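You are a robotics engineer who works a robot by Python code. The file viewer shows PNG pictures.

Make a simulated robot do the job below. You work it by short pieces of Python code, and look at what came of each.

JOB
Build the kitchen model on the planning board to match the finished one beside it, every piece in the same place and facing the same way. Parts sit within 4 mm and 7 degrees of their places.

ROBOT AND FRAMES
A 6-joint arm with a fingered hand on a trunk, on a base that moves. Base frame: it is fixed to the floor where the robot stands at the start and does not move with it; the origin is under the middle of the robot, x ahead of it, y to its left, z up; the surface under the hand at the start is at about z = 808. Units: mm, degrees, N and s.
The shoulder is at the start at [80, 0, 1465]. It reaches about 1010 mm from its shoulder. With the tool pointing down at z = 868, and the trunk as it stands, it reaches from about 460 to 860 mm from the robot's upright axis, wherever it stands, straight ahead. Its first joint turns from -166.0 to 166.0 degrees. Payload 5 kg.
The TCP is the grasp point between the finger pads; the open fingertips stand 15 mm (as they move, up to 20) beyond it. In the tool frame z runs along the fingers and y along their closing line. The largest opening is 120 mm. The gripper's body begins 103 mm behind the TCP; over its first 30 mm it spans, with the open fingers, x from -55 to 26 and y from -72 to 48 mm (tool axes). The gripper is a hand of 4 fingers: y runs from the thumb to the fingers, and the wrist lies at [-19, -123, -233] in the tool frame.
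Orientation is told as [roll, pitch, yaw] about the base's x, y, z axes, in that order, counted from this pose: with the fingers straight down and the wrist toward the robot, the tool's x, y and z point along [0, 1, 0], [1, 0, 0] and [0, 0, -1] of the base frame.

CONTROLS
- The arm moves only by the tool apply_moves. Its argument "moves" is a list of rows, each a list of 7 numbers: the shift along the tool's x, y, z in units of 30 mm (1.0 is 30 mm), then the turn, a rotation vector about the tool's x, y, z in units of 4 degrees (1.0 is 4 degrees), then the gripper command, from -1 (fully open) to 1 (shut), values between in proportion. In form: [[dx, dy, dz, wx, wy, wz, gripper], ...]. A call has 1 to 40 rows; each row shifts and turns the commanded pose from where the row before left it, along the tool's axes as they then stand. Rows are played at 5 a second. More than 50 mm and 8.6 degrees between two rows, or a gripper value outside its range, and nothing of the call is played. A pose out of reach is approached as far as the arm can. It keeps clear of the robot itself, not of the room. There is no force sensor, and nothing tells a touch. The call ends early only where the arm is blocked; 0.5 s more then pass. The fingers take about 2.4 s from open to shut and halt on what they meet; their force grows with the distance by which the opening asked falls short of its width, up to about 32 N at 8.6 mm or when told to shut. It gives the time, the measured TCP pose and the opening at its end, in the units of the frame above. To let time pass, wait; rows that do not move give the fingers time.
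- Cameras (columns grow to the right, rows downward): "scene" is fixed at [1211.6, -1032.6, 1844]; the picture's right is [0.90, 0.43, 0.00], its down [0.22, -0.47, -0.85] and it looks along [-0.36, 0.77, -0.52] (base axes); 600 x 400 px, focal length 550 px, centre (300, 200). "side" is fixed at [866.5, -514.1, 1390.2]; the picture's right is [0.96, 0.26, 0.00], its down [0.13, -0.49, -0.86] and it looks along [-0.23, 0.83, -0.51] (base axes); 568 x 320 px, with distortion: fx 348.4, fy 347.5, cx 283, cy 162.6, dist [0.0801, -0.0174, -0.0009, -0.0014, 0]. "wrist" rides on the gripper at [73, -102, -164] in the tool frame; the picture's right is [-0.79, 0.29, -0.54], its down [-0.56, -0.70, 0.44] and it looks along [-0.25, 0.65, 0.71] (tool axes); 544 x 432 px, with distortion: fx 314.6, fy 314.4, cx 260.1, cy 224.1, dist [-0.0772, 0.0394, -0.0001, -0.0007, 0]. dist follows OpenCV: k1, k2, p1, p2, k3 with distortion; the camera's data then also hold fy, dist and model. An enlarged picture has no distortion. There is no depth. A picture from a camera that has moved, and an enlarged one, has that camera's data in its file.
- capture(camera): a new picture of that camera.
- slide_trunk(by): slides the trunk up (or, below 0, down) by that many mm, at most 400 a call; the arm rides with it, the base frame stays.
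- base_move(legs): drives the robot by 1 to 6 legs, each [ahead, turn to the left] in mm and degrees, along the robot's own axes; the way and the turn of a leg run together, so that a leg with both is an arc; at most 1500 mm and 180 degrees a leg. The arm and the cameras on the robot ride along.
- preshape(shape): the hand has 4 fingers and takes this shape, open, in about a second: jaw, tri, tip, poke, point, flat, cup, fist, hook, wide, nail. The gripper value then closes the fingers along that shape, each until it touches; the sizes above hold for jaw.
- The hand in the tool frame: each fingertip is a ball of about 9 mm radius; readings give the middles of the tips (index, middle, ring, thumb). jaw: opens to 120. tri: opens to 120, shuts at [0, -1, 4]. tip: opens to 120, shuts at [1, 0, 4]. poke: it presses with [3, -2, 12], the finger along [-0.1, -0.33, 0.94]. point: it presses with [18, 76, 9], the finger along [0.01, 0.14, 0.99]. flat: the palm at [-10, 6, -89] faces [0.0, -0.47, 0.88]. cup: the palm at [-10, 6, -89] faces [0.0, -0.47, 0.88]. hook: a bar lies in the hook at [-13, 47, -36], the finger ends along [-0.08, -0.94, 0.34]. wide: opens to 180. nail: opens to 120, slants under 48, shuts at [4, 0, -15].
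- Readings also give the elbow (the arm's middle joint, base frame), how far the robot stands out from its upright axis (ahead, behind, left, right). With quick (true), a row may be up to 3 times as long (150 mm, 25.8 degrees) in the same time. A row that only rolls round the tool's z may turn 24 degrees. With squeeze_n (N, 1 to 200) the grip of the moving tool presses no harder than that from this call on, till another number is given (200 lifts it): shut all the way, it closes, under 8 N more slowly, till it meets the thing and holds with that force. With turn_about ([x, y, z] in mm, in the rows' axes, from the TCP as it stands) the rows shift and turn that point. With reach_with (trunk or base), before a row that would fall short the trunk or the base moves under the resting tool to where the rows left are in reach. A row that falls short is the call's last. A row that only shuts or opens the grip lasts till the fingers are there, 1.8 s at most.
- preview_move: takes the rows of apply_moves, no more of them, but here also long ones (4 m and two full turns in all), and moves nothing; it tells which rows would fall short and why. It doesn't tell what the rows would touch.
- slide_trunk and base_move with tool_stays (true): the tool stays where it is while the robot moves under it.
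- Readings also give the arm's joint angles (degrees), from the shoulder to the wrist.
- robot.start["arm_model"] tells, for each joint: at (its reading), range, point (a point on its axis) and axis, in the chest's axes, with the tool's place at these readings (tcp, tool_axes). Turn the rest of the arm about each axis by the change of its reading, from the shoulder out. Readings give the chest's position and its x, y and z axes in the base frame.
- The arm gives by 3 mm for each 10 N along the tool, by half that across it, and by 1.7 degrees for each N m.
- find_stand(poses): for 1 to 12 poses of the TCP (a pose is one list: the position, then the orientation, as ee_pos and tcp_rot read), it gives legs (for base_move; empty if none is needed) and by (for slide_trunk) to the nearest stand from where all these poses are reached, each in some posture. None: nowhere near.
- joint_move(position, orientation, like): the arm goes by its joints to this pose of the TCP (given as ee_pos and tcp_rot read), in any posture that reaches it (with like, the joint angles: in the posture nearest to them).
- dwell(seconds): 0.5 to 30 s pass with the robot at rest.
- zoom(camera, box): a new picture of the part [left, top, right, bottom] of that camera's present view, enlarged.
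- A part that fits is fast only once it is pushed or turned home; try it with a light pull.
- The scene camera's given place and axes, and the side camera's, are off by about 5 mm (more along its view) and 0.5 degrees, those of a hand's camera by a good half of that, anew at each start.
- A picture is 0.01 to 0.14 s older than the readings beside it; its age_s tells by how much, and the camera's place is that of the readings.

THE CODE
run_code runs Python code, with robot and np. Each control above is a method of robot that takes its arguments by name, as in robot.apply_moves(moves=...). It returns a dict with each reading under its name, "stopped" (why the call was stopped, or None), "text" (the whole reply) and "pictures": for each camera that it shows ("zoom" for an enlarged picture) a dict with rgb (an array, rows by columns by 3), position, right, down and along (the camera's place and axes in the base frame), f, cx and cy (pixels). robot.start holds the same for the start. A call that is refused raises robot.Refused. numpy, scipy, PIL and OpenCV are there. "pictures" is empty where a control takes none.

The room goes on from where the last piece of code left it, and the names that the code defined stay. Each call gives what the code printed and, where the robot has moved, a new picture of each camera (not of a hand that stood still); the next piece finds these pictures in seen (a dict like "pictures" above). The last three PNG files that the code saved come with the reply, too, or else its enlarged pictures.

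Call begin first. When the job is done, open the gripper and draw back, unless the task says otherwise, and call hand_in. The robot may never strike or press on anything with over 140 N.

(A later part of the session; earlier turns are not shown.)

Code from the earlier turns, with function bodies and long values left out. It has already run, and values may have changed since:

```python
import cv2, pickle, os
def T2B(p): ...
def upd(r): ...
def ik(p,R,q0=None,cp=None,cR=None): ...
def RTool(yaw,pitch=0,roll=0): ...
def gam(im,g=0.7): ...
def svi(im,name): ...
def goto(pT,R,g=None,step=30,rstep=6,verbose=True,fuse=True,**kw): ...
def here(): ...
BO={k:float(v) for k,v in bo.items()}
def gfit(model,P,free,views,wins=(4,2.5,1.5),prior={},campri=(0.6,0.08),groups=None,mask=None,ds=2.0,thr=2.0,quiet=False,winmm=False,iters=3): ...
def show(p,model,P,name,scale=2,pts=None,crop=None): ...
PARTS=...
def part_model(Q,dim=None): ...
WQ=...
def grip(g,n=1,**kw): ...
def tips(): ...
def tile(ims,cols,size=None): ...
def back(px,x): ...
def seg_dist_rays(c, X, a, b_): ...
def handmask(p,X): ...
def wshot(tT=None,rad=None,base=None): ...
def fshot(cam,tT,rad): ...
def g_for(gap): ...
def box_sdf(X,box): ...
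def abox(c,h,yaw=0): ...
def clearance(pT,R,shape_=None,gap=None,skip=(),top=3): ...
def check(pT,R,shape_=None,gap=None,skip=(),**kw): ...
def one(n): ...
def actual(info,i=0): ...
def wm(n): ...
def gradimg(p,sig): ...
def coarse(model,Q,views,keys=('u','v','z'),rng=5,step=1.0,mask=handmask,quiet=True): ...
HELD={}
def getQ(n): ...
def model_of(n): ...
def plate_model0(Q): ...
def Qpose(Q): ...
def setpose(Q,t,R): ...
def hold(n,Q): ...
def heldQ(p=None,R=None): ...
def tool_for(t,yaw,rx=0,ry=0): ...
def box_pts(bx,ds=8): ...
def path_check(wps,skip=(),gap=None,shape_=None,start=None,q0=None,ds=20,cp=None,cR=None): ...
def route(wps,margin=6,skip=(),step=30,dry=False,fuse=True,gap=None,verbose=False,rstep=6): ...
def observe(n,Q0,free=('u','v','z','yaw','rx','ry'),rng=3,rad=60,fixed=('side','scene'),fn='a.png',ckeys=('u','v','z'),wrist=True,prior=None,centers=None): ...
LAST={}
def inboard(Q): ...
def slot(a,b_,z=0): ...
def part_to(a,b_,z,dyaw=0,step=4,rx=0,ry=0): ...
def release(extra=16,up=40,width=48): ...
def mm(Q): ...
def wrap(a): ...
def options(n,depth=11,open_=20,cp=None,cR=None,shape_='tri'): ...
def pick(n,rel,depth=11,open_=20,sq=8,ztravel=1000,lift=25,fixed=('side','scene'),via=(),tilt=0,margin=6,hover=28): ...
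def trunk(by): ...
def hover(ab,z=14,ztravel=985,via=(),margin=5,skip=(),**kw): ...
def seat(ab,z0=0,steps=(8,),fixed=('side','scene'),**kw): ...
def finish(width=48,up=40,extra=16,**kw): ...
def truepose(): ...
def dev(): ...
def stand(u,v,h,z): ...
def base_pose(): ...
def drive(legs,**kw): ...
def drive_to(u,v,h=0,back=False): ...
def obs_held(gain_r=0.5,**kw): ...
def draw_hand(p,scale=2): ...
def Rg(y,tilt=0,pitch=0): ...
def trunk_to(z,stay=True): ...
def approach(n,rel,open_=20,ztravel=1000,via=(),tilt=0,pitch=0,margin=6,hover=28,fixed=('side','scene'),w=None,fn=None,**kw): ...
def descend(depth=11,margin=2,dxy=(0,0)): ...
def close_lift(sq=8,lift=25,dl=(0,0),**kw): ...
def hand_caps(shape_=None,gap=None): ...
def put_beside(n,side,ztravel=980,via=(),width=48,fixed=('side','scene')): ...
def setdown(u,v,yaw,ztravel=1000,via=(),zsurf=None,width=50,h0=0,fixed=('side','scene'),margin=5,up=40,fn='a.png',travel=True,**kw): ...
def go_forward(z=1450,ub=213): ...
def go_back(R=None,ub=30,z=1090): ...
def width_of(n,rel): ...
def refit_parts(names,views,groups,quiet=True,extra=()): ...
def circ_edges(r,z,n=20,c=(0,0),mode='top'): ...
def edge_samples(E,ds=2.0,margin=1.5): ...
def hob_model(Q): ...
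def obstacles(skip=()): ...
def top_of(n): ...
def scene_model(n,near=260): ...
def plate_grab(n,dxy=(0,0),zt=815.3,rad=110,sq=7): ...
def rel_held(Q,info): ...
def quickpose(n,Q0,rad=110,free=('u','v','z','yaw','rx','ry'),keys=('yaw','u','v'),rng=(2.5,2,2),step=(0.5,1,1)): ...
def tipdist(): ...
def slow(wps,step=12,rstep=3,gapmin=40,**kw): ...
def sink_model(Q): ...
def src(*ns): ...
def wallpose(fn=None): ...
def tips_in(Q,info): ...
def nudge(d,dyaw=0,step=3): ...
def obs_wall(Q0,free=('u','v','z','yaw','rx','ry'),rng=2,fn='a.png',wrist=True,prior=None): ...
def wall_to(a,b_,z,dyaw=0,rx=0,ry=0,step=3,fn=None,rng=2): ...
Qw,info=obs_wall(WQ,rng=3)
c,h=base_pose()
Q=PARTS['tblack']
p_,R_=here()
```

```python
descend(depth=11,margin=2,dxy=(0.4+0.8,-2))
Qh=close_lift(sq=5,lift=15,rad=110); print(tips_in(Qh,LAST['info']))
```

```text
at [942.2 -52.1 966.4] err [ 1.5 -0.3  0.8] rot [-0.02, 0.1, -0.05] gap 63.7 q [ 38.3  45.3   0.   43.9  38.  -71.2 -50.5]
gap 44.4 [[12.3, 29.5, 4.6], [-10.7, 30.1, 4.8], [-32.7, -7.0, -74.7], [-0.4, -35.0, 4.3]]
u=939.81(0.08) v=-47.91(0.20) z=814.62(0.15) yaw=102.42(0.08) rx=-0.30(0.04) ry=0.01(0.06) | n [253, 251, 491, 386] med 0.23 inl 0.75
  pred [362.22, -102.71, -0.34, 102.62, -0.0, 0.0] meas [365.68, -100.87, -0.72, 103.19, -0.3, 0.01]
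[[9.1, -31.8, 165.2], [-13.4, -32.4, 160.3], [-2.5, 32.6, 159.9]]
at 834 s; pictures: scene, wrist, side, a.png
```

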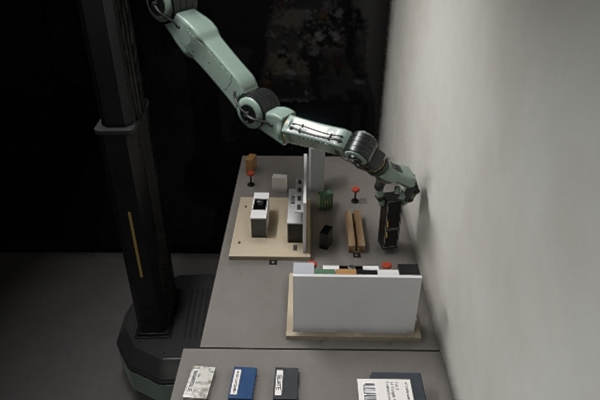

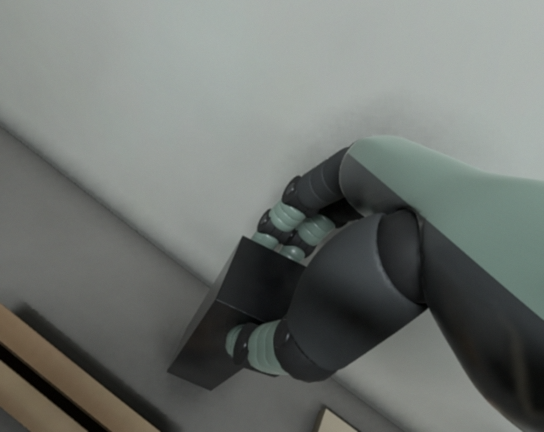

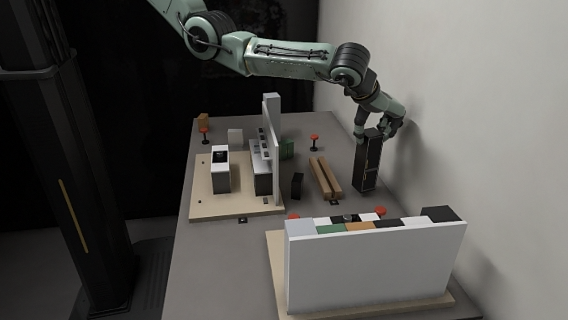

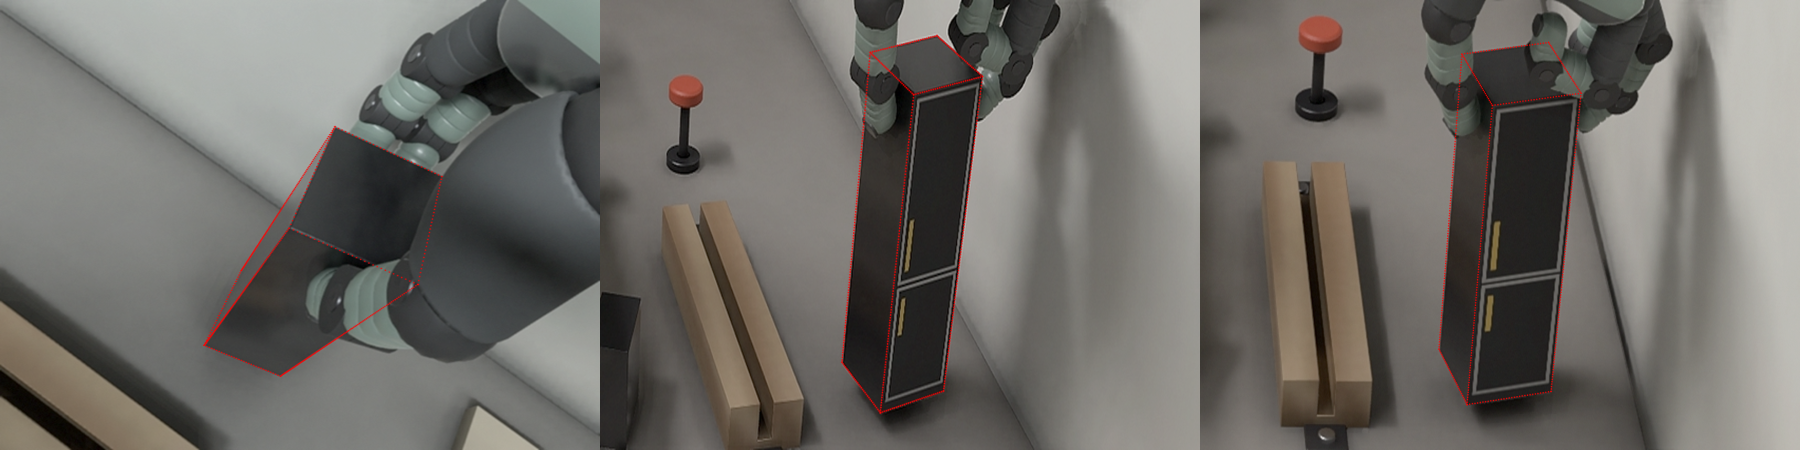

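```python
wp=[tool_for([925,-45,880],100),tool_for([900,120,880],90)]
slow(wp,step=15,gapmin=38,margin=4)
trunk_to(1556)
wp=[tool_for([860,300,880],95),tool_for([840,430,880],95)]
slow(wp,step=15,gapmin=38,margin=8)
Qh=obs_held(gain_r=0.5,rng=3,rad=110,fixed=('side',)); print(tips_in(Qh,LAST['info']))
c,h=base_pose(); S=stand(c[0]-150,c[1]-7,h,1556); p_,R_=here(); st=(p_+[-150,-7,0],R_)
wp=[tool_for([590,400,880],80),tool_for([580,300,878],30),tool_for([610,225,872],0),tool_for(slot(77.5-12,127.9+12,16),BO['yaw'])]
print(path_check(wp,start=st,**S)); print(path_check([st]))
```

```text
at [ 925.5  -49.4 1047.4] err [-1.1 -0.7  1.4] rot [-0.12, 0.08, -0.04] gap 44.4 q [ 38.7  41.5   0.   64.7  35.1 -83.8 -38.5]
at [ 901.   117.  1046.3] err [0.1 0.9 0.3] rot [-0.0, -0.1, -0.04] gap 44.4 q [ 24.   23.3   0.   96.7  22.6 -84.6 -11.9]
chest [92.2, 300.2, 1552.0] tcp [ 901.   116.9 1046.3] [24.0, 20.4, 0.0, 89.6, 23.3, -75.5, -15.9]
at [ 861.8  297.  1046.1] err [0.5 0.9 0.1] rot [-0.3, -0.03, -0.15] gap 44.4 q [  5.   11.3   0.  103.   14.1 -75.6  -1.6]
at [ 841.2  427.9 1047.6] err [-0.   1.7  1.6] rot [0.2, 0.01, -0.23] gap 44.4 q [-12.1  10.5   0.  104.1   3.  -73.5  14.6]
u=839.09(0.15) v=428.51(0.55) z=880.42(0.23) yaw=94.86(0.12) rx=0.01(0.05) ry=0.74(0.08) | n [205, 206, 670] med 0.14 inl 0.85
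  pred [259.44, 376.41, 65.2, 95.69, -0.0, -0.07] meas [258.58, 374.15, 65.08, 95.63, 0.01, 0.74]
[[9.1, -31.5, 166.2], [-13.3, -32.1, 160.9], [-2.6, 32.9, 160.8]]
{'e': 0.0, 'dq': np.float64(8.5), 'clear': [(12.5, 'held', 'orange', 3), (12.7, 'held', 'counter', 3), (12.7, 'held', 'wall0', 3), (14.5, 'held', 'wall1', 3)], 'q': array([ -10.2,    9.8,    0. ,   95.7,  -42.3, -101. ,   98. ]), 'q6': (np.float64(-109.1), np.float64(-73.4)), 'elb': np.float64(95.7)}
{'e': 0.0, 'dq': np.float64(3.5), 'clear': [(55.9, 'held', 'tgrey', 0), (80.3, 'held', 'table', 0), (85.0, 'hand', 'tgrey', 0), (97.7, 'held', 'wwhite', 0)], 'q': array([-18.3,  -9.3,   0. , 126.4,  -1.3, -75.8,  20.2]), 'q6': (np.float64(-76.0), np.float64(-74.1)), 'elb': np.float64(107.6)}
at 845 s; pictures: scene, wrist, side, a.png
```

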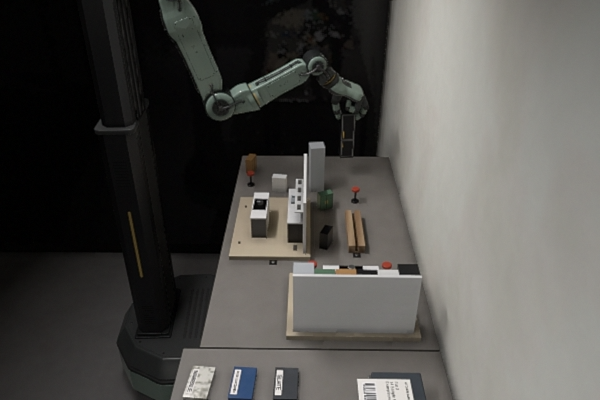

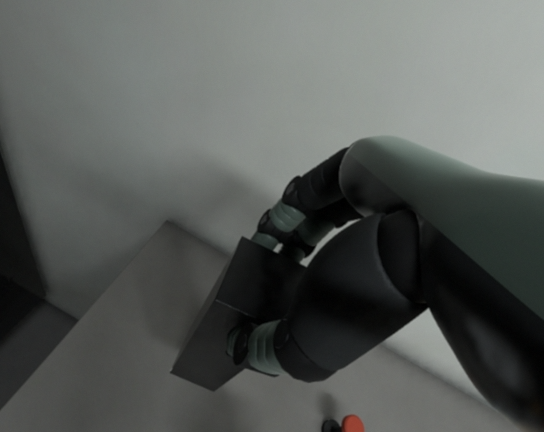

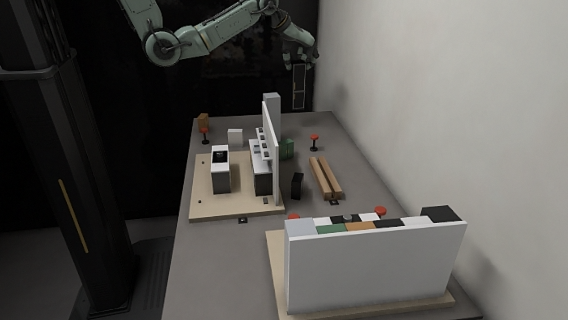

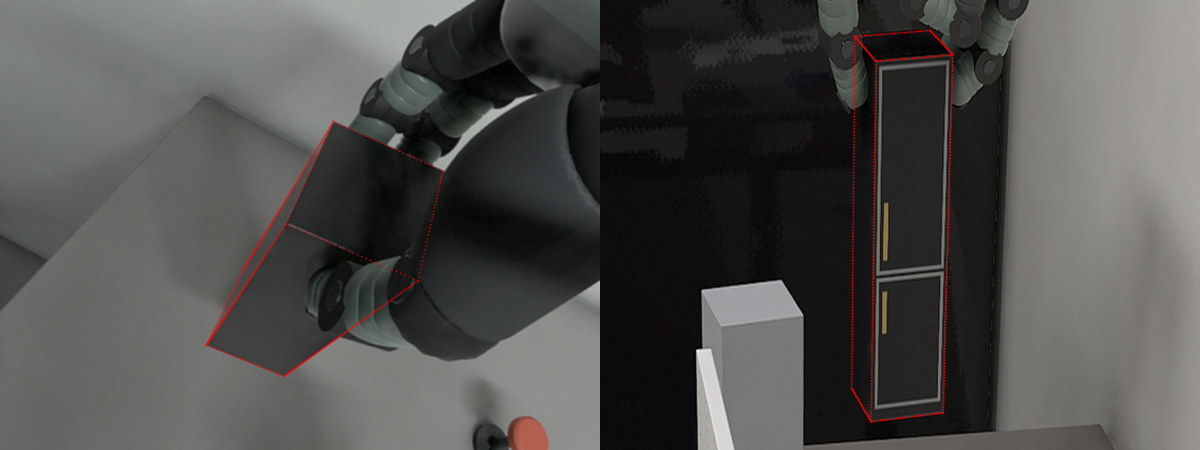

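```python
drive([[-150,0]])
wp=[tool_for([590,400,880],80),tool_for([580,300,878],30),tool_for([610,225,872],0),tool_for(slot(77.5-14,127.9+14,20),BO['yaw'])]
slow(wp,step=15,rstep=5,gapmin=38,margin=8); upd(robot.dwell(seconds=0.5))
Qh=obs_held(gain_r=1,rng=4,rad=110); print(tips_in(Qh,LAST['info']))
```

```text
base [  62.3  225.6 1551.4] 2.8 [-40.8, 230.9, 27.9] tcp [ 692.8  421.1 1045.3]
at [ 588.8  396.  1048. ] err [-2.6 -0.7  1.9] rot [-0.09, 0.11, 0.05] gap 44.4 q [-19.2  -4.1   0.  121.5 -11.8 -77.7  34.9]
at [ 578.5  296.8 1044.1] err [0.1 0.  0. ] rot [-0.08, -0.27, -0.14] gap 44.4 q [-23.1  -2.1   0.  118.8 -39.6 -98.4  78. ]
at [ 606.6  224.2 1038.7] err [-0.4  1.3  0.6] rot [-0.2, 0.01, -0.25] gap 44.4 q [ -15.1    7.6    0.   106.3  -44.6 -110.    95.1]
at [ 637.6  197.3 1001.2] err [-0.3  0.4 -0.2] rot [0.2, 0.3, 0.11] gap 44.4 q [ -10.4    9.8    0.    97.2  -42.4 -102.2   97. ]
u=641.59(0.12) v=197.83(0.11) z=834.90(0.14) yaw=-0.10(0.11) rx=-0.30(0.05) ry=0.07(0.05) | n [1363, 1375, 1693, 1162] med 0.25 inl 0.73
  pred [63.26, 142.09, 19.95, 0.02, 0.04, 0.06] meas [64.19, 140.84, 19.56, 0.67, -0.3, 0.07]
[[8.8, -32.1, 165.5], [-13.6, -32.5, 160.4], [-2.5, 32.5, 160.3]]
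at 856 s; pictures: scene, wrist, side, a.png
```

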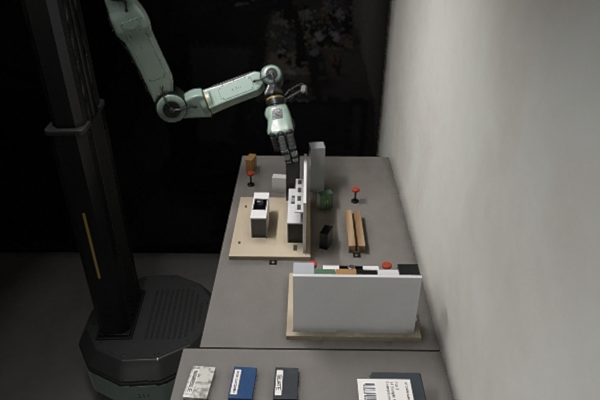

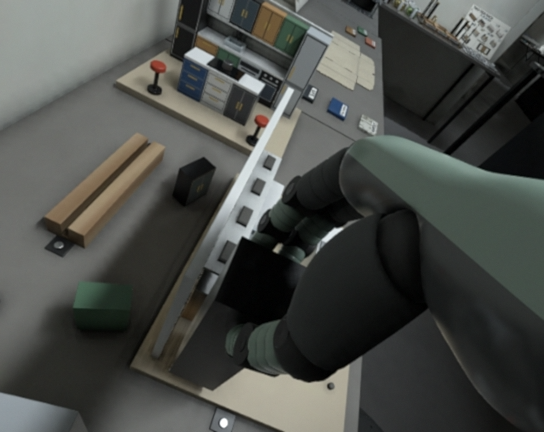

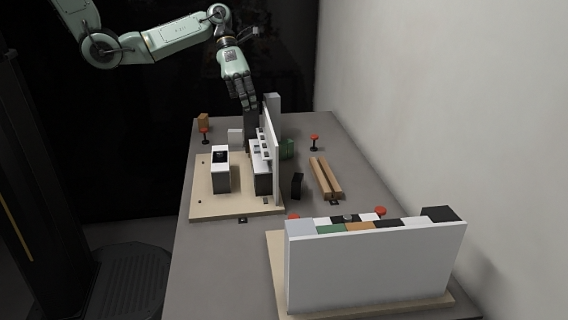

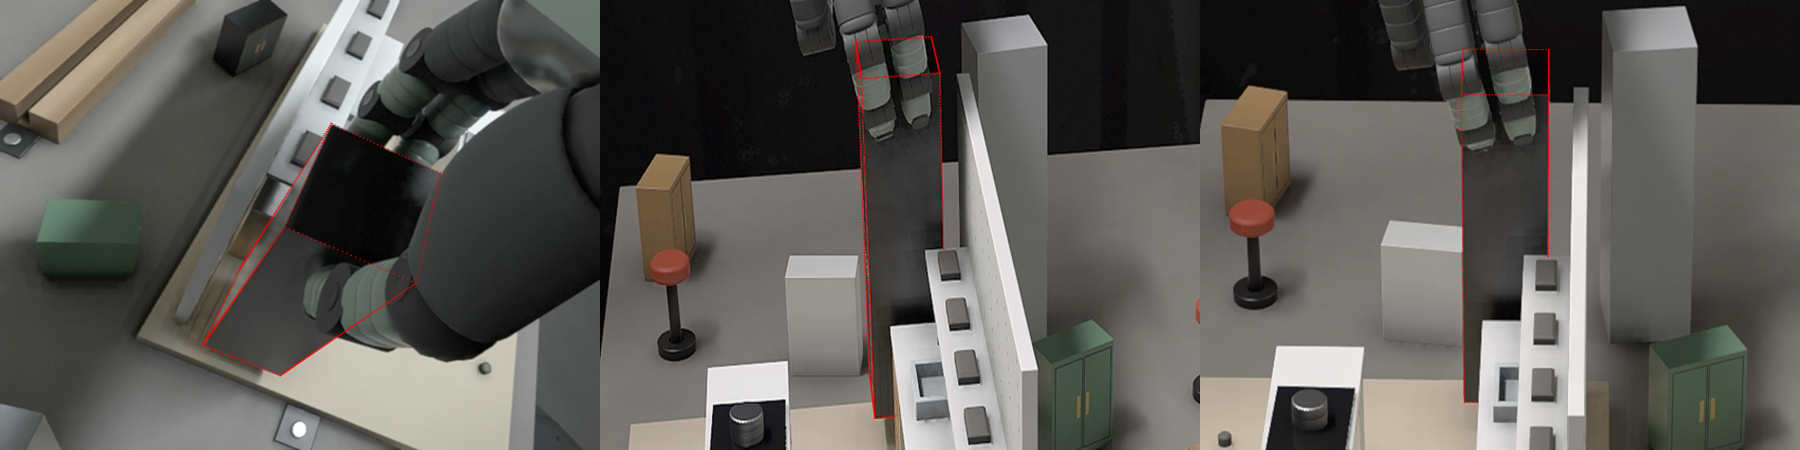

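```python
part_to(74,131.5,12); Qh=obs_held(rng=2,rad=110,fn=None)
part_to(77.0,128.5,7.5,step=3); Qh=obs_held(rng=2,rad=110)
```

```text
u=649.66(0.13) v=187.94(0.12) z=828.03(0.18) yaw=-1.07(0.12) rx=0.08(0.06) ry=-0.12(0.05) | n [1331, 1261, 1771, 1218] med 0.26 inl 0.74
  pred [74.0, 131.5, 12.0, 0.0, -0.0, 0.0] meas [72.39, 131.06, 12.69, -0.3, 0.08, -0.12]
u=654.69(0.13) v=185.77(0.12) z=822.09(0.22) yaw=-0.71(0.12) rx=0.16(0.06) ry=-0.11(0.05) | n [1357, 1351, 1752, 1232] med 0.27 inl 0.72
  pred [77.0, 128.5, 7.5, 0.0, 0.0, 0.0] meas [77.45, 128.96, 6.75, 0.06, 0.16, -0.11]
at 860 s; pictures: scene, wrist, side, a.png
```

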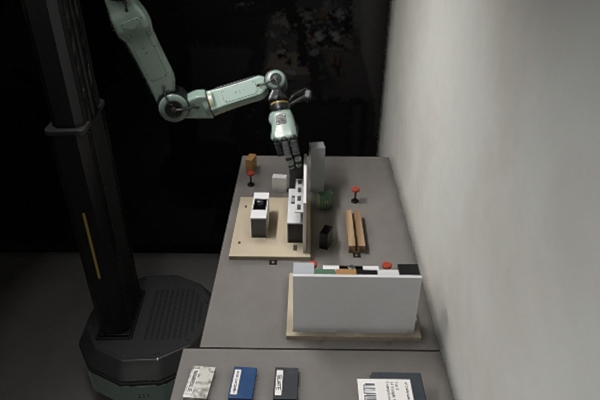

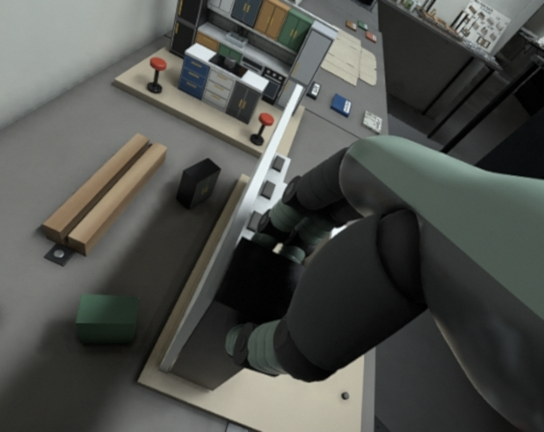

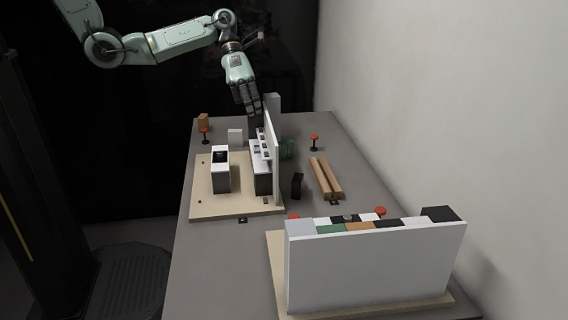

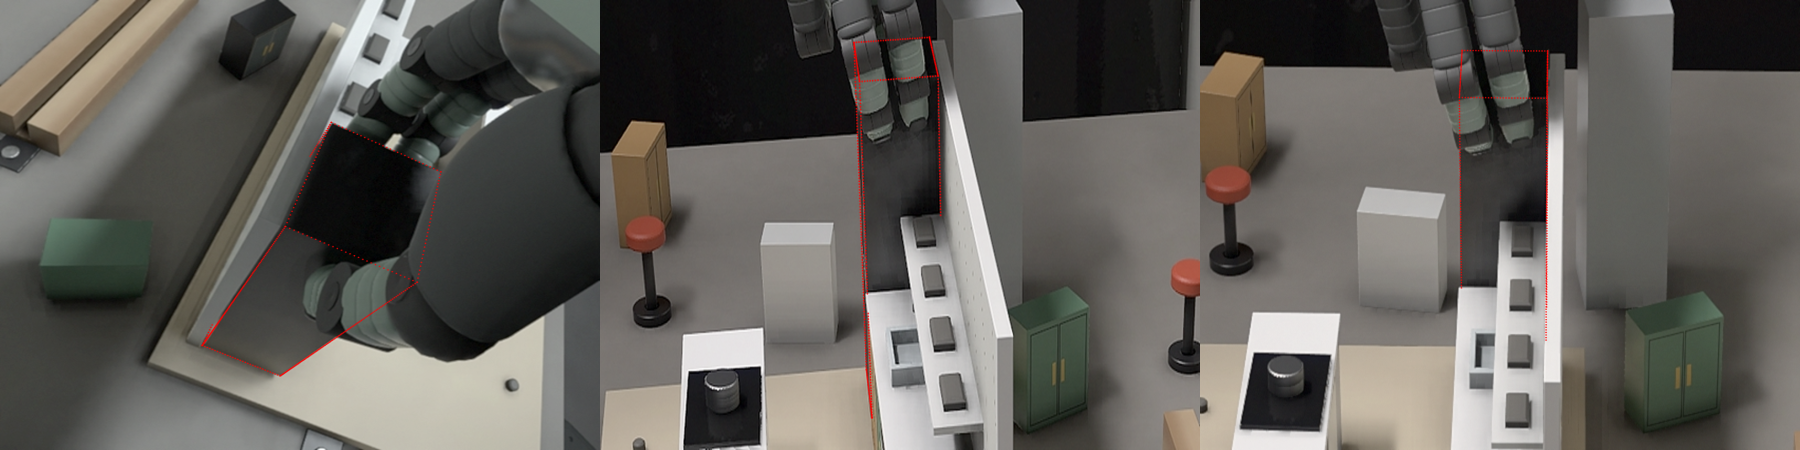

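```python
ok=seat((77.3,128.3),steps=(),rad=110); print(ok,tips_in(LAST['Q'],LAST['info']))
if ok: finish(50,up=50,extra=12,rad=110)
```

```text
u=655.13(0.12) v=184.97(0.09) z=817.61(0.15) yaw=-1.56(0.10) rx=-0.23(0.05) ry=0.04(0.04) | n [1427, 1380, 1717, 1238] med 0.26 inl 0.72
  pred [77.3, 128.3, 2.0, 0.0, 0.0, 0.0] meas [77.9, 128.16, 2.27, -0.79, -0.23, 0.04]
u=654.63(0.10) v=184.93(0.10) z=815.94(0.14) yaw=-0.28(0.08) rx=-0.05(0.06) ry=-0.30(0.04) | n [1307, 1307, 1817, 1254] med 0.27 inl 0.73
  pred [77.3, 128.3, -1.0, 0.0, -0.0, 0.0] meas [77.4, 128.11, 0.6, 0.49, -0.05, -0.3]
True [[8.8, -31.7, 165.3], [-13.7, -32.1, 160.3], [-2.4, 32.8, 160.3]]
u=654.73(0.12) v=185.10(0.09) z=816.39(0.10) yaw=-0.64(0.13) rx=-0.03(0.05) ry=-0.33(0.05) | n [1427, 1355, 1792, 1287] med 0.26 inl 0.70
final tblack [77.5, 128.29, 1.05, 0.13, -0.03, -0.33] (77.5, 127.91475741444977)
at 866 s; pictures: scene, wrist, side, a.png
```

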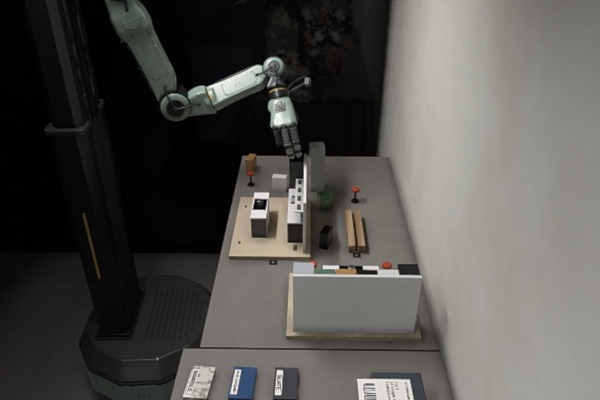

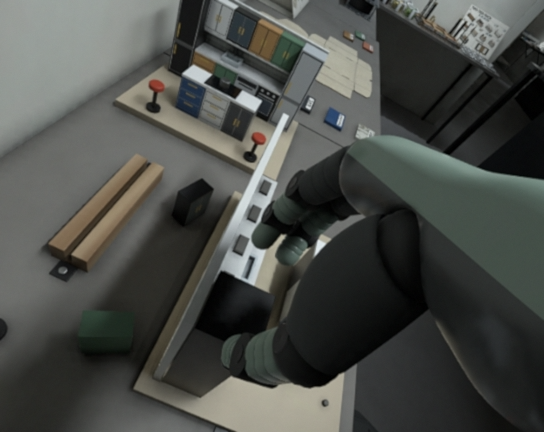

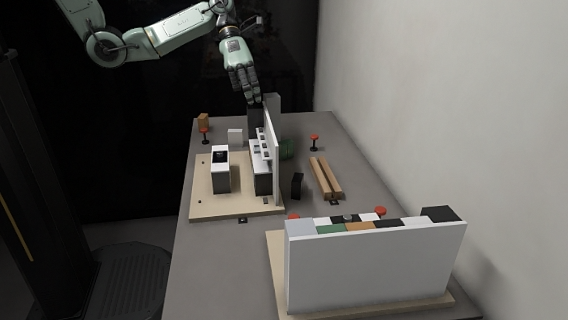

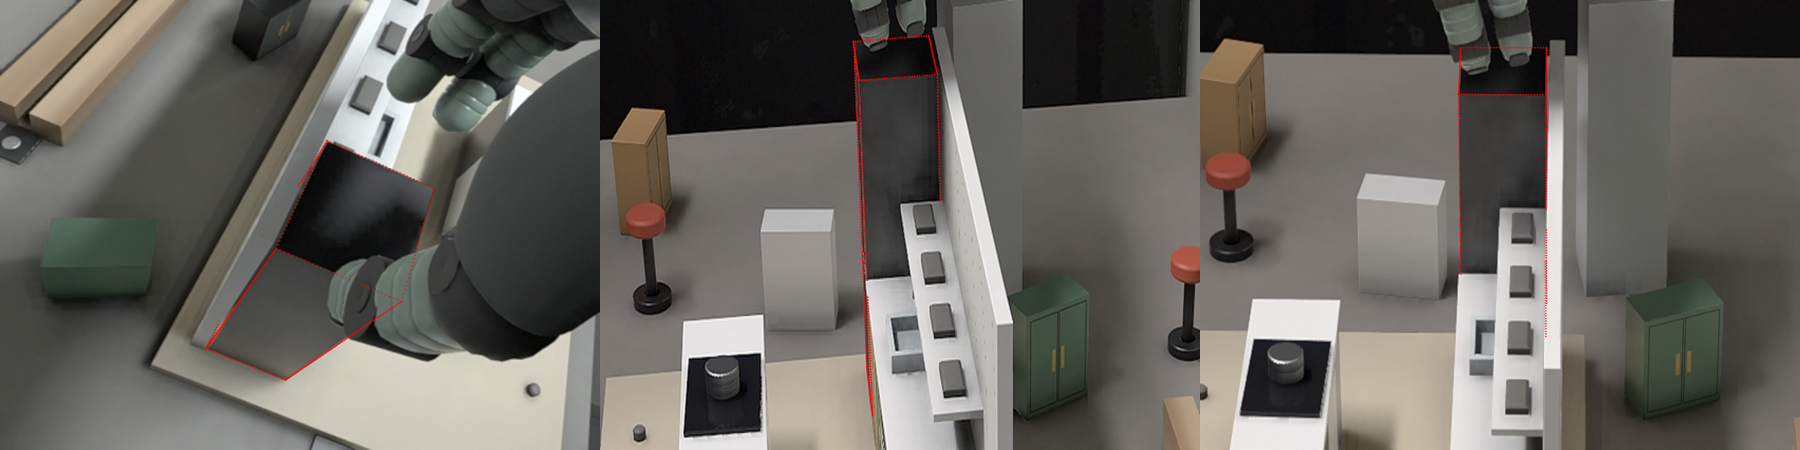

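```python
Q=PARTS['tgrey']
for tilt in (0,10,18):
    R=Rg(Q['yaw'],tilt,0); p=np.array([Q['u'],Q['v'],976.7-13])
    q,e,pts=ik(T2B(p+[0,0,55]),R,[-30,25,0,90,0,-80,70]); print('pick',tilt,path_check([(p,R)],skip=('tgrey',),gap=62,start=(p+[0,0,55],R),q0=q))
for (u,v) in ((740,340),(540,-200)):
  for y in (40,20,0,-20,-50,-70):
    R=Rg(y,10,0); p=np.array([u,v,976.7-13])
    q,e,pts=ik(T2B(p+[0,0,55]),R,[-30,25,0,90,0,-80,-y*0.8]); c=path_check([(p,R)],skip=('tgrey',),gap=62,start=(p+[0,0,55],R),q0=q); print((u,v),y,c['e'],c['clear'][:2],c['q6'],c['elb'])
```

```text
pick 0 {'e': 0.0, 'dq': np.float64(4.9), 'clear': [(42.2, 'hand', 'wall0', 0), (49.5, 'hand', 'tblack', 0), (107.7, 'hand', 'wall1', 0), (114.8, 'hand', 'wgreen', 0)], 'q': array([-17.9,  31.7,   0. ,  60.1, -36.4, -99.9, 100.1]), 'q6': (np.float64(-103.7), np.float64(-99.9)), 'elb': np.float64(60.1)}
pick 10 {'e': 0.0, 'dq': np.float64(4.5), 'clear': [(37.5, 'hand', 'wall0', 0), (44.2, 'hand', 'tblack', 0), (106.5, 'hand', 'wall1', 0), (116.3, 'hand', 'wgreen', 0)], 'q': array([-18.9,  25. ,   0. ,  70.2, -38.3, -95.3, 104.7]), 'q6': (np.float64(-98.9), np.float64(-95.3)), 'elb': np.float64(70.2)}
pick 18 {'e': 0.0, 'dq': np.float64(4.4), 'clear': [(34.4, 'hand', 'wall0', 0), (40.3, 'hand', 'tblack', 0), (104.9, 'hand', 'wall1', 0), (115.7, 'hand', 'wgreen', 0)], 'q': array([-19.8,  20.3,   0. ,  75.8, -40.3, -90.5, 109.5]), 'q6': (np.float64(-93.9), np.float64(-90.5)), 'elb': np.float64(75.8)}
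(740, 340) 40 0.0 [(78.6, 'hand', 'wall0', 0), (82.1, 'hand', 'tblack', 0)] (np.float64(-77.8), np.float64(-73.9)) 71.9
(740, 340) 20 0.0 [(89.2, 'hand', 'wall0', 0), (91.3, 'hand', 'tblack', 0)] (np.float64(-70.9), np.float64(-66.7)) 81.2
(740, 340) 0 0.0 [(89.5, 'hand', 'wall0', 0), (95.0, 'hand', 'tblack', 0)] (np.float64(-67.3), np.float64(-62.9)) 86.6
(740, 340) -20 0.0 [(88.6, 'hand', 'wall0', 0), (92.6, 'hand', 'tblack', 0)] (np.float64(-69.3), np.float64(-65.0)) 87.7
(740, 340) -50 0.0 [(76.7, 'hand', 'wall0', 0), (81.9, 'hand', 'tblack', 0)] (np.float64(-81.6), np.float64(-77.8)) 81.5
(740, 340) -70 0.0 [(74.1, 'hand', 'wall0', 0), (81.4, 'hand', 'tblack', 0)] (np.float64(-91.8), np.float64(-88.2)) 72.4
(540, -200) 40 0.0 [(93.5, 'hand', 'wall0', 0), (129.9, 'hand', 'fin3', 0)] (np.float64(-97.9), np.float64(-91.5)) 27.3
(540, -200) 20 0.0 [(95.7, 'hand', 'wall0', 0), (123.3, 'hand', 'fin3', 0)] (np.float64(-94.0), np.float64(-89.9)) 51.5
(540, -200) 0 0.0 [(108.9, 'hand', 'wall0', 0), (123.5, 'hand', 'fin3', 0)] (np.float64(-86.8), np.float64(-83.1)) 66.9
(540, -200) -20 0.0 [(125.9, 'hand', 'fin1', 0), (126.5, 'hand', 'fin3', 0)] (np.float64(-78.7), np.float64(-74.9)) 78.6
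(540, -200) -50 0.0 [(119.2, 'hand', 'fin1', 0), (133.7, 'hand', 'fin3', 0)] (np.float64(-69.4), np.float64(-65.0)) 89.6
(540, -200) -70 0.0 [(121.3, 'hand', 'fin1', 0), (141.5, 'hand', 'fin3', 0)] (np.float64(-69.0), np.float64(-64.5)) 92.2
at 866 s; pictures: none, as the robot has not moved
```

```python
approach('tgrey',0,open_=16,ztravel=1040,tilt=0,pitch=0,margin=6,hover=30,rad=110,fn=None)
descend(depth=11,margin=2)
Qh=close_lift(sq=5,lift=15,rad=110); print(tips_in(Qh,LAST['info']))
wp=[tool_for([760,330,882],-70),tool_for([780,250,882],-30),tool_for([775,-100,885],-30),tool_for([730,-160,890],-30),tool_for([600,-180,885],-10),tool_for([550,-190,850],15)]
route(wp,dry=True)
```

```text
at [ 726.1  316.8 1006.9] err [ 0.4 -0.2  0.2] rot [0.02, -0.2, -0.09] gap 64.6 q [ -17.7   31.5    0.    67.7  -37.3 -105.5   95.7]
u=725.60(0.03) v=316.86(0.10) yaw=-82.94(0.06) | n [1103, 1017, 1359, 1044] med 0.30 inl 0.71
moved by [-0.1 -0.1  0.4] off [-0.5 -0.4  1. ]
at [726.2 316.8 964.4] err [ 0.2  0.7 -0.7] rot [0.02, -0.2, 0.04] gap 64.6 q [-17.7  31.5   0.   60.4 -36.4 -99.4  99.7]
gap 43.0 [[11.3, 29.9, 5.1], [-10.8, 29.2, 5.2], [-32.9, -8.3, -73.7], [0.2, -33.5, 4.0]]
u=724.11(0.06) v=318.70(0.11) z=813.56(0.10) yaw=-83.29(0.06) rx=-0.25(0.04) ry=0.02(0.07) | n [937, 800, 1159, 778] med 0.26 inl 0.75
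  pred [146.46, 261.95, -0.34, -82.17, 0.0, 0.0] meas [145.08, 262.8, -1.78, -82.52, -0.25, 0.02]
[[31.2, 12.3, 160.7], [30.7, -9.8, 160.5], [-32.2, 1.9, 162.0]]
route {'e': 0.0, 'dq': np.float64(10.4), 'clear': [(20.1, 'held', 'fin3', 4), (23.7, 'held', 'wgreen', 2), (25.6, 'held', 'wblack', 2), (36.3, 'held', 'table', 0)], 'q': array([ 60.5,  26.7,   0. ,  77.5,  35.3, -91.6, -67.9]), 'q6': (np.float64(-102.1), np.float64(-68.6)), 'elb': np.float64(66.5)}
at 876 s; pictures: scene, wrist, side, a.png
```

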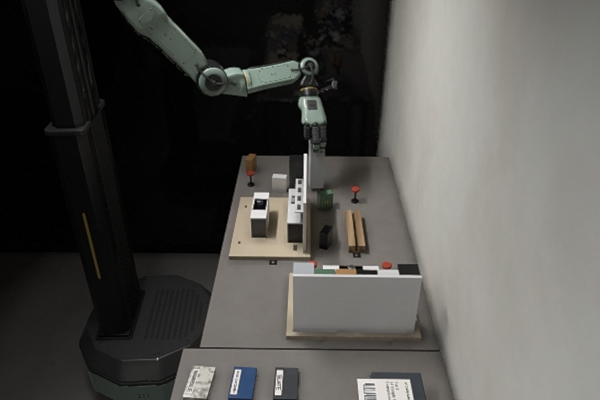

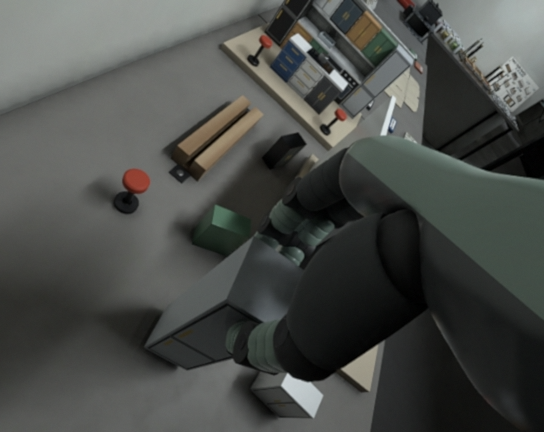

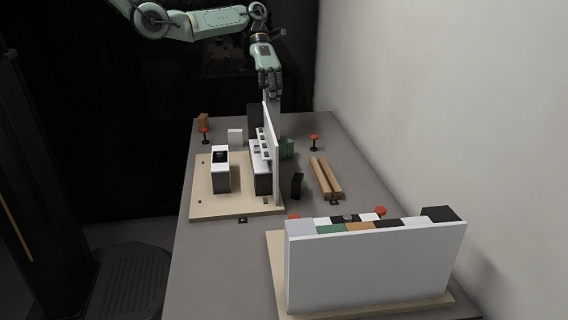

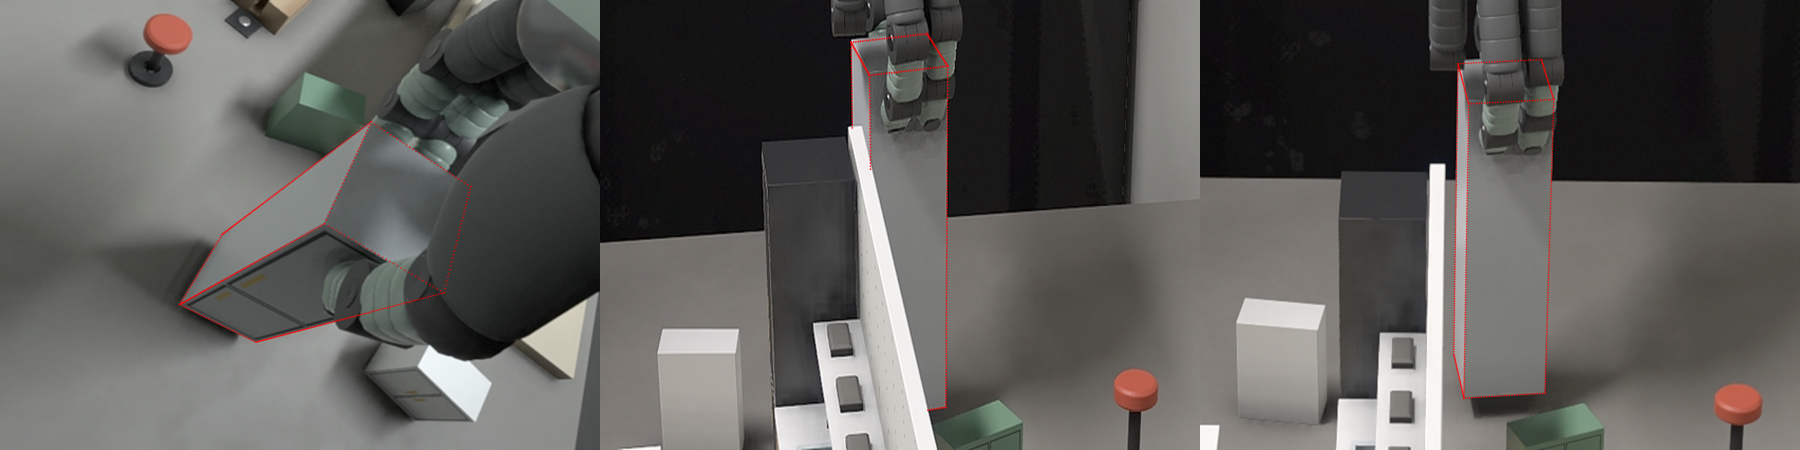

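```python
wp=[tool_for([735,322,882],-83)]+wp[:-1]+[tool_for([560,-185,850],8),tool_for([560,-185,812],8)]
slow(wp,step=15,rstep=5,gapmin=38,margin=8); upd(robot.dwell(seconds=0.5))
setdown(560,-185,8,width=48,up=50,travel=False,rad=110)
```

```text
at [ 737.   319.6 1049.9] err [0.8 0.2 1.4] rot [0.12, -0.03, -0.15] gap 42.5 q [ -17.7   33.8    0.    70.8  -38.4 -109.4   91.8]
at [ 760.6  327.8 1048.9] err [-1.2  0.1  0.4] rot [-0.06, -0.08, -0.25] gap 43.2 q [ -17.5   33.5    0.    71.   -38.  -101.4   81.4]
at [ 783.1  248.8 1049.7] err [ 0.3 -0.6  1.2] rot [0.27, -0.02, -0.05] gap 43.2 q [ -3.8  23.5   0.   88.1 -20.7 -80.8  34. ]
at [ 777.4 -100.4 1052.2] err [-0.4  0.2  0.7] rot [0.19, 0.03, -0.05] gap 43.2 q [ 31.8  33.4   0.   71.9   0.  -68.3   0.7]
at [ 733.5 -160.9 1055.4] err [ 0.7 -0.2 -1.1] rot [0.23, -0.11, -0.05] gap 43.2 q [ 39.1  32.7   0.   73.6   4.7 -69.6  -6.7]
at [ 602.2 -180.5 1051.6] err [-0.6 -0.9  0.1] rot [-0.1, -0.27, -0.05] gap 43.2 q [ 53.4  23.8   0.   87.7  23.8 -82.5 -38. ]
at [ 561.8 -184.7 1016.9] err [-0.8 -0.9  0.4] rot [-0.02, -0.19, 0.15] gap 43.2 q [ 59.3  24.8   0.   80.3  33.4 -87.9 -60.9]
at [ 561.9 -184.2  978.6] err [-0.7 -0.4  0.1] rot [0.26, -0.05, 0.05] gap 43.2 q [ 59.1  24.3   0.   74.6  33.5 -82.7 -64.1]
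u=560.43(0.07) v=-185.73(0.07) z=811.50(0.08) yaw=7.70(0.07) rx=-0.32(0.03) ry=-0.16(0.03) | n [1987, 933, 1450, 1094] med 0.24 inl 0.74
  pred [-12.32, -243.02, -3.34, 8.78, 0.03, -0.01] meas [-11.81, -243.77, -3.84, 8.47, -0.32, -0.16]
u=558.32(0.04) v=-186.33(0.06) yaw=7.94(0.07) | n [2175, 829, 1604, 1239] med 0.26 inl 0.71
at 897 s; pictures: scene, wrist, side, a.png
```

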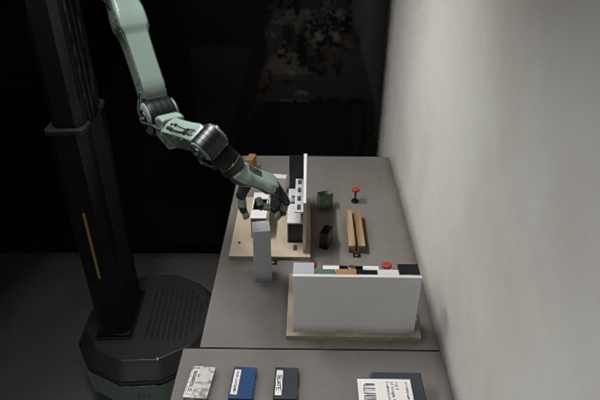

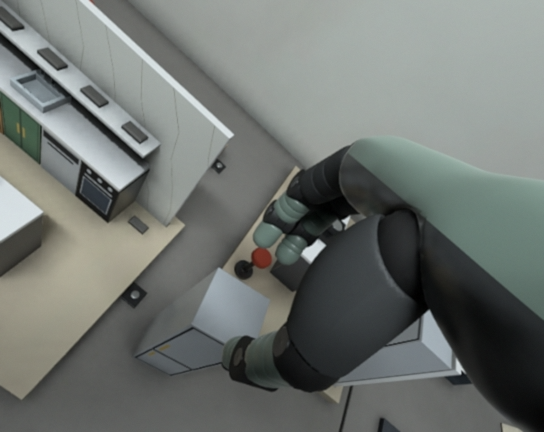

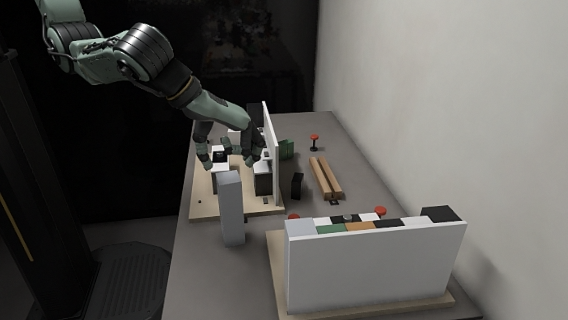

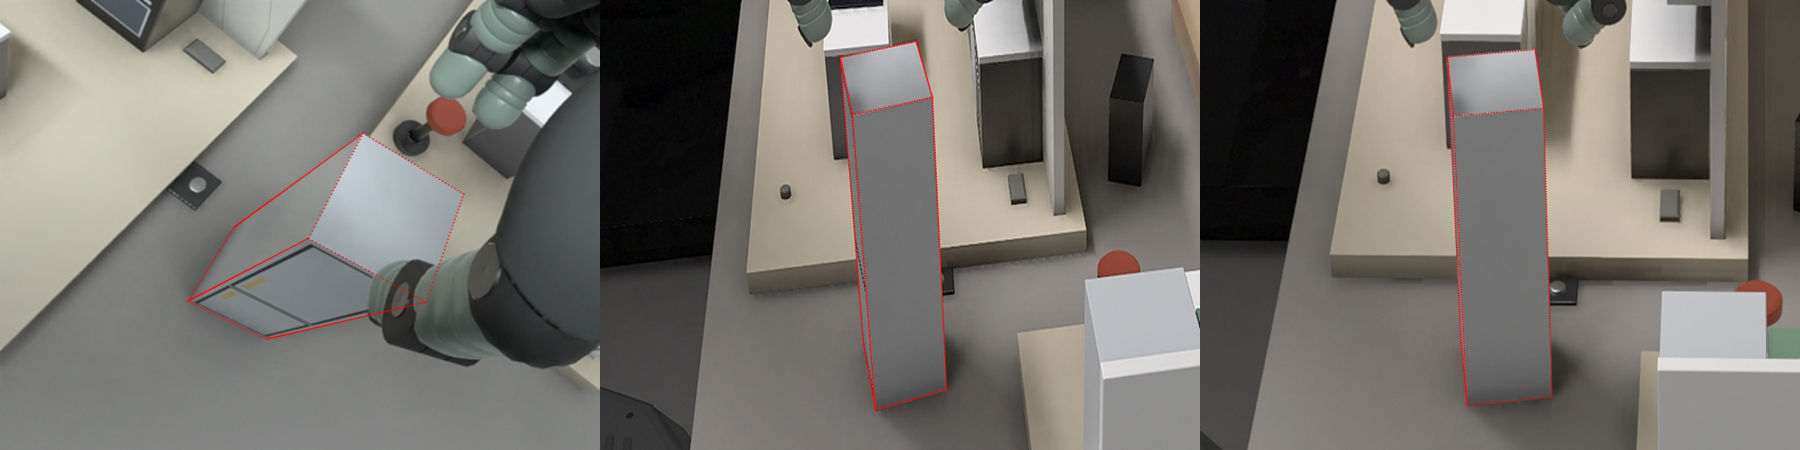

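```python
approach('tgrey',-90,open_=16,ztravel=1025,tilt=8,pitch=0,margin=6,hover=30,rad=110,fn=None)
V=LAST['info']['cams']; mh=lambda Q:part_model(Q,(Q['dd'],Q['ww'],Q['hh']))
Qd,_=gfit(mh,{**PARTS['tgrey'],'dd':48,'ww':50,'hh':176.7},['u','v','yaw','dd','ww','hh'],V,wins=(1,0.7),groups=[-1]*len(V),mask=handmask,winmm=True,ds=1.5,campri=None)
descend(depth=11,margin=2,dxy=(-1.5,0))
Qh=close_lift(sq=5,lift=15,rad=110,fn=None); print(tips_in(Qh,LAST['info']))
wp=[tool_for([565,-180,845],5),tool_for(slot(77.5-25,-127.9-22,30),BO['yaw']),tool_for(slot(77.5-12,-127.9-12,20),BO['yaw'])]
slow(wp,step=12,gapmin=38,margin=6); upd(robot.dwell(seconds=0.5))
Qh=obs_held(gain_r=1,rng=3,rad=110); print(tips_in(Qh,LAST['info']))
```

```text
at [ 559.4 -187.7 1005. ] err [ 1.1 -1.4 -1.7] rot [0.09, 0.11, 0.16] gap 67.2 q [ 43.7  12.8   0.   95.7 -18.7 -75.7  43. ]
u=558.30(0.05) v=-186.47(0.10) yaw=8.11(0.08) | n [456, 330, 1530, 949] med 0.22 inl 0.70
moved by [-0.  -0.1  0.2] off [-0.6 -1.  -0.9]
u=558.51(0.03) v=-186.36(0.05) yaw=8.01(0.06) dd=47.55(0.07) ww=50.12(0.10) hh=176.89(0.09) | n [241, 259, 315, 162] med 0.19 inl 0.79
at [ 557.8 -187.7  966.1] err [ 1.1 -0.8 -0.1] rot [-0.01, 0.1, -0.01] gap 67.2 q [ 43.9  11.8   0.   90.2 -19.2 -69.5  45. ]
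gap 46.4 [[10.6, 31.1, 5.1], [-11.4, 31.4, 3.4], [-33.6, -6.7, -75.2], [-0.4, -34.4, 3.9]]
u=555.88(0.08) v=-186.52(0.12) z=813.59(0.12) yaw=8.91(0.08) rx=0.46(0.10) ry=0.66(0.04) | n [432, 348, 1512, 1082] med 0.24 inl 0.71
  pred [-14.02, -243.98, -0.34, 8.88, -0.0, 0.0] meas [-16.35, -244.63, -1.75, 9.68, 0.46, 0.66]
[[9.4, -31.7, 164.1], [-12.6, -31.7, 162.5], [-0.7, 33.9, 163.2]]
at [ 564.  -178.6 1011.7] err [ 0.2  0.7 -0.9] rot [0.12, 0.37, -0.0] gap 46.0 q [ 41.4  12.9   0.   96.5 -21.9 -78.   48.5]
at [ 624.8  -90.3 1014.1] err [-0.1  1.6  1.1] rot [-0.05, -0.03, 0.27] gap 44.6 q [ 27.   14.6   0.   94.2 -30.9 -85.5  65.8]
at [ 637.4  -82.2 1003.3] err [-0.6 -0.1  0.3] rot [-0.05, -0.03, -0.23] gap 44.6 q [ 25.4  15.6   0.   91.  -31.8 -84.9  68.7]
u=641.10(0.11) v=-82.58(0.26) z=836.35(0.16) yaw=-0.60(0.08) rx=0.36(0.16) ry=-0.64(0.05) | n [695, 635, 1627, 1635] med 0.31 inl 0.64
  pred [65.44, -139.93, 20.04, -0.03, -0.01, -0.0] meas [67.46, -139.56, 21.01, 0.17, 0.36, -0.64]
[[9.6, -29.8, 163.1], [-13.0, -30.1, 159.7], [-1.5, 35.6, 161.4]]
at 913 s; pictures: scene, wrist, side, a.png
```

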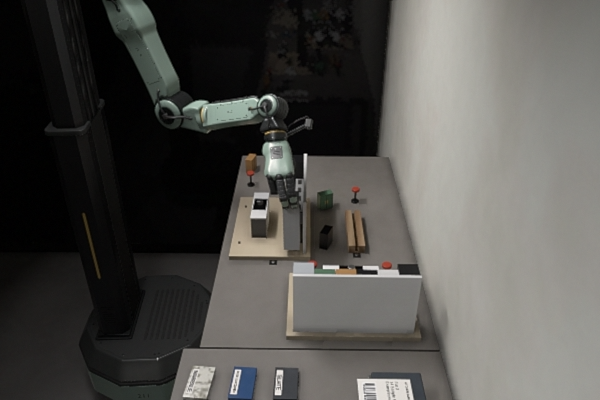

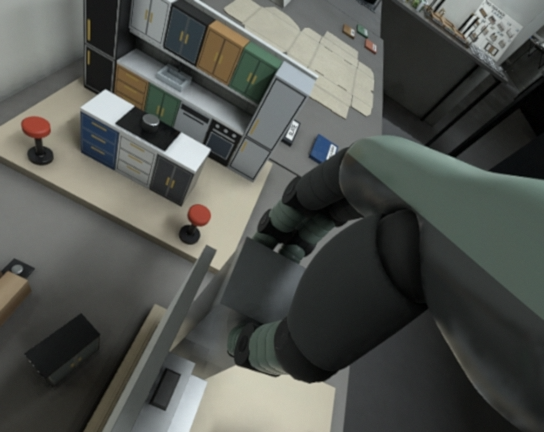

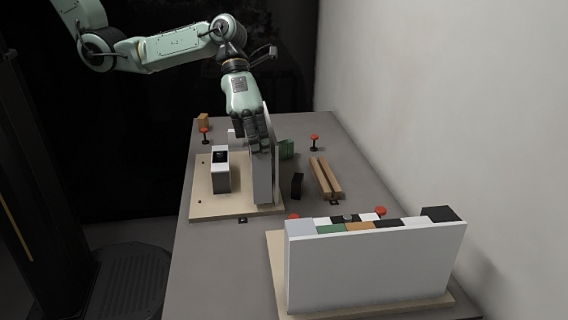

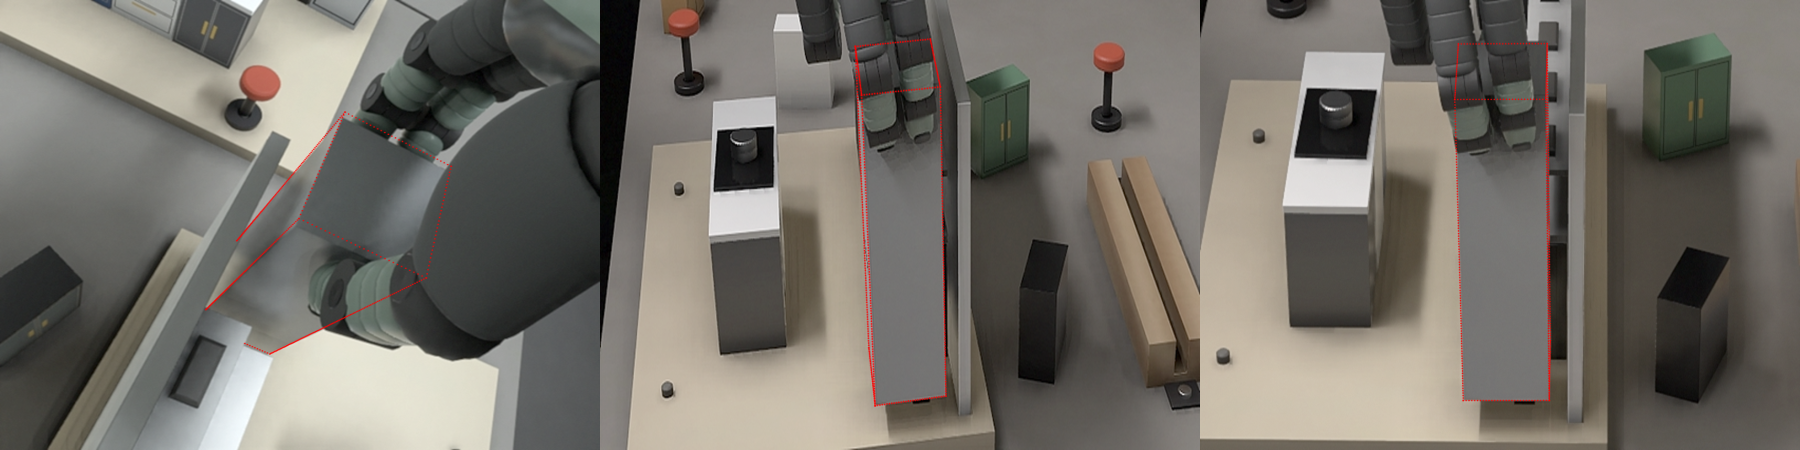

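```python
Q0={**Qh,'rx':Qh['rx']-1.0,'z':Qh['z']-1.2}
Qh,info=observe('tgrey',Q0,rng=0,rad=110); print(inboard(Qh),tips_in(Qh,info))
svi(gam(cv2.resize(show(info['cams'][1],scene_model('tgrey')[0],Qh,None),None,fx=1,fy=1)),'b.png')
```

```text
u=641.26(0.11) v=-82.64(0.18) z=836.07(0.12) yaw=-0.45(0.08) rx=-0.46(0.09) ry=-0.70(0.05) | n [730, 720, 1627, 1646] med 0.29 inl 0.66
[67.63, -139.61, 20.73, 0.32, -0.46, -0.7] [[9.6, -32.0, 163.8], [-13.0, -32.1, 160.4], [-1.3, 33.5, 163.1]]
at 913 s; pictures: a.png, b.png
```

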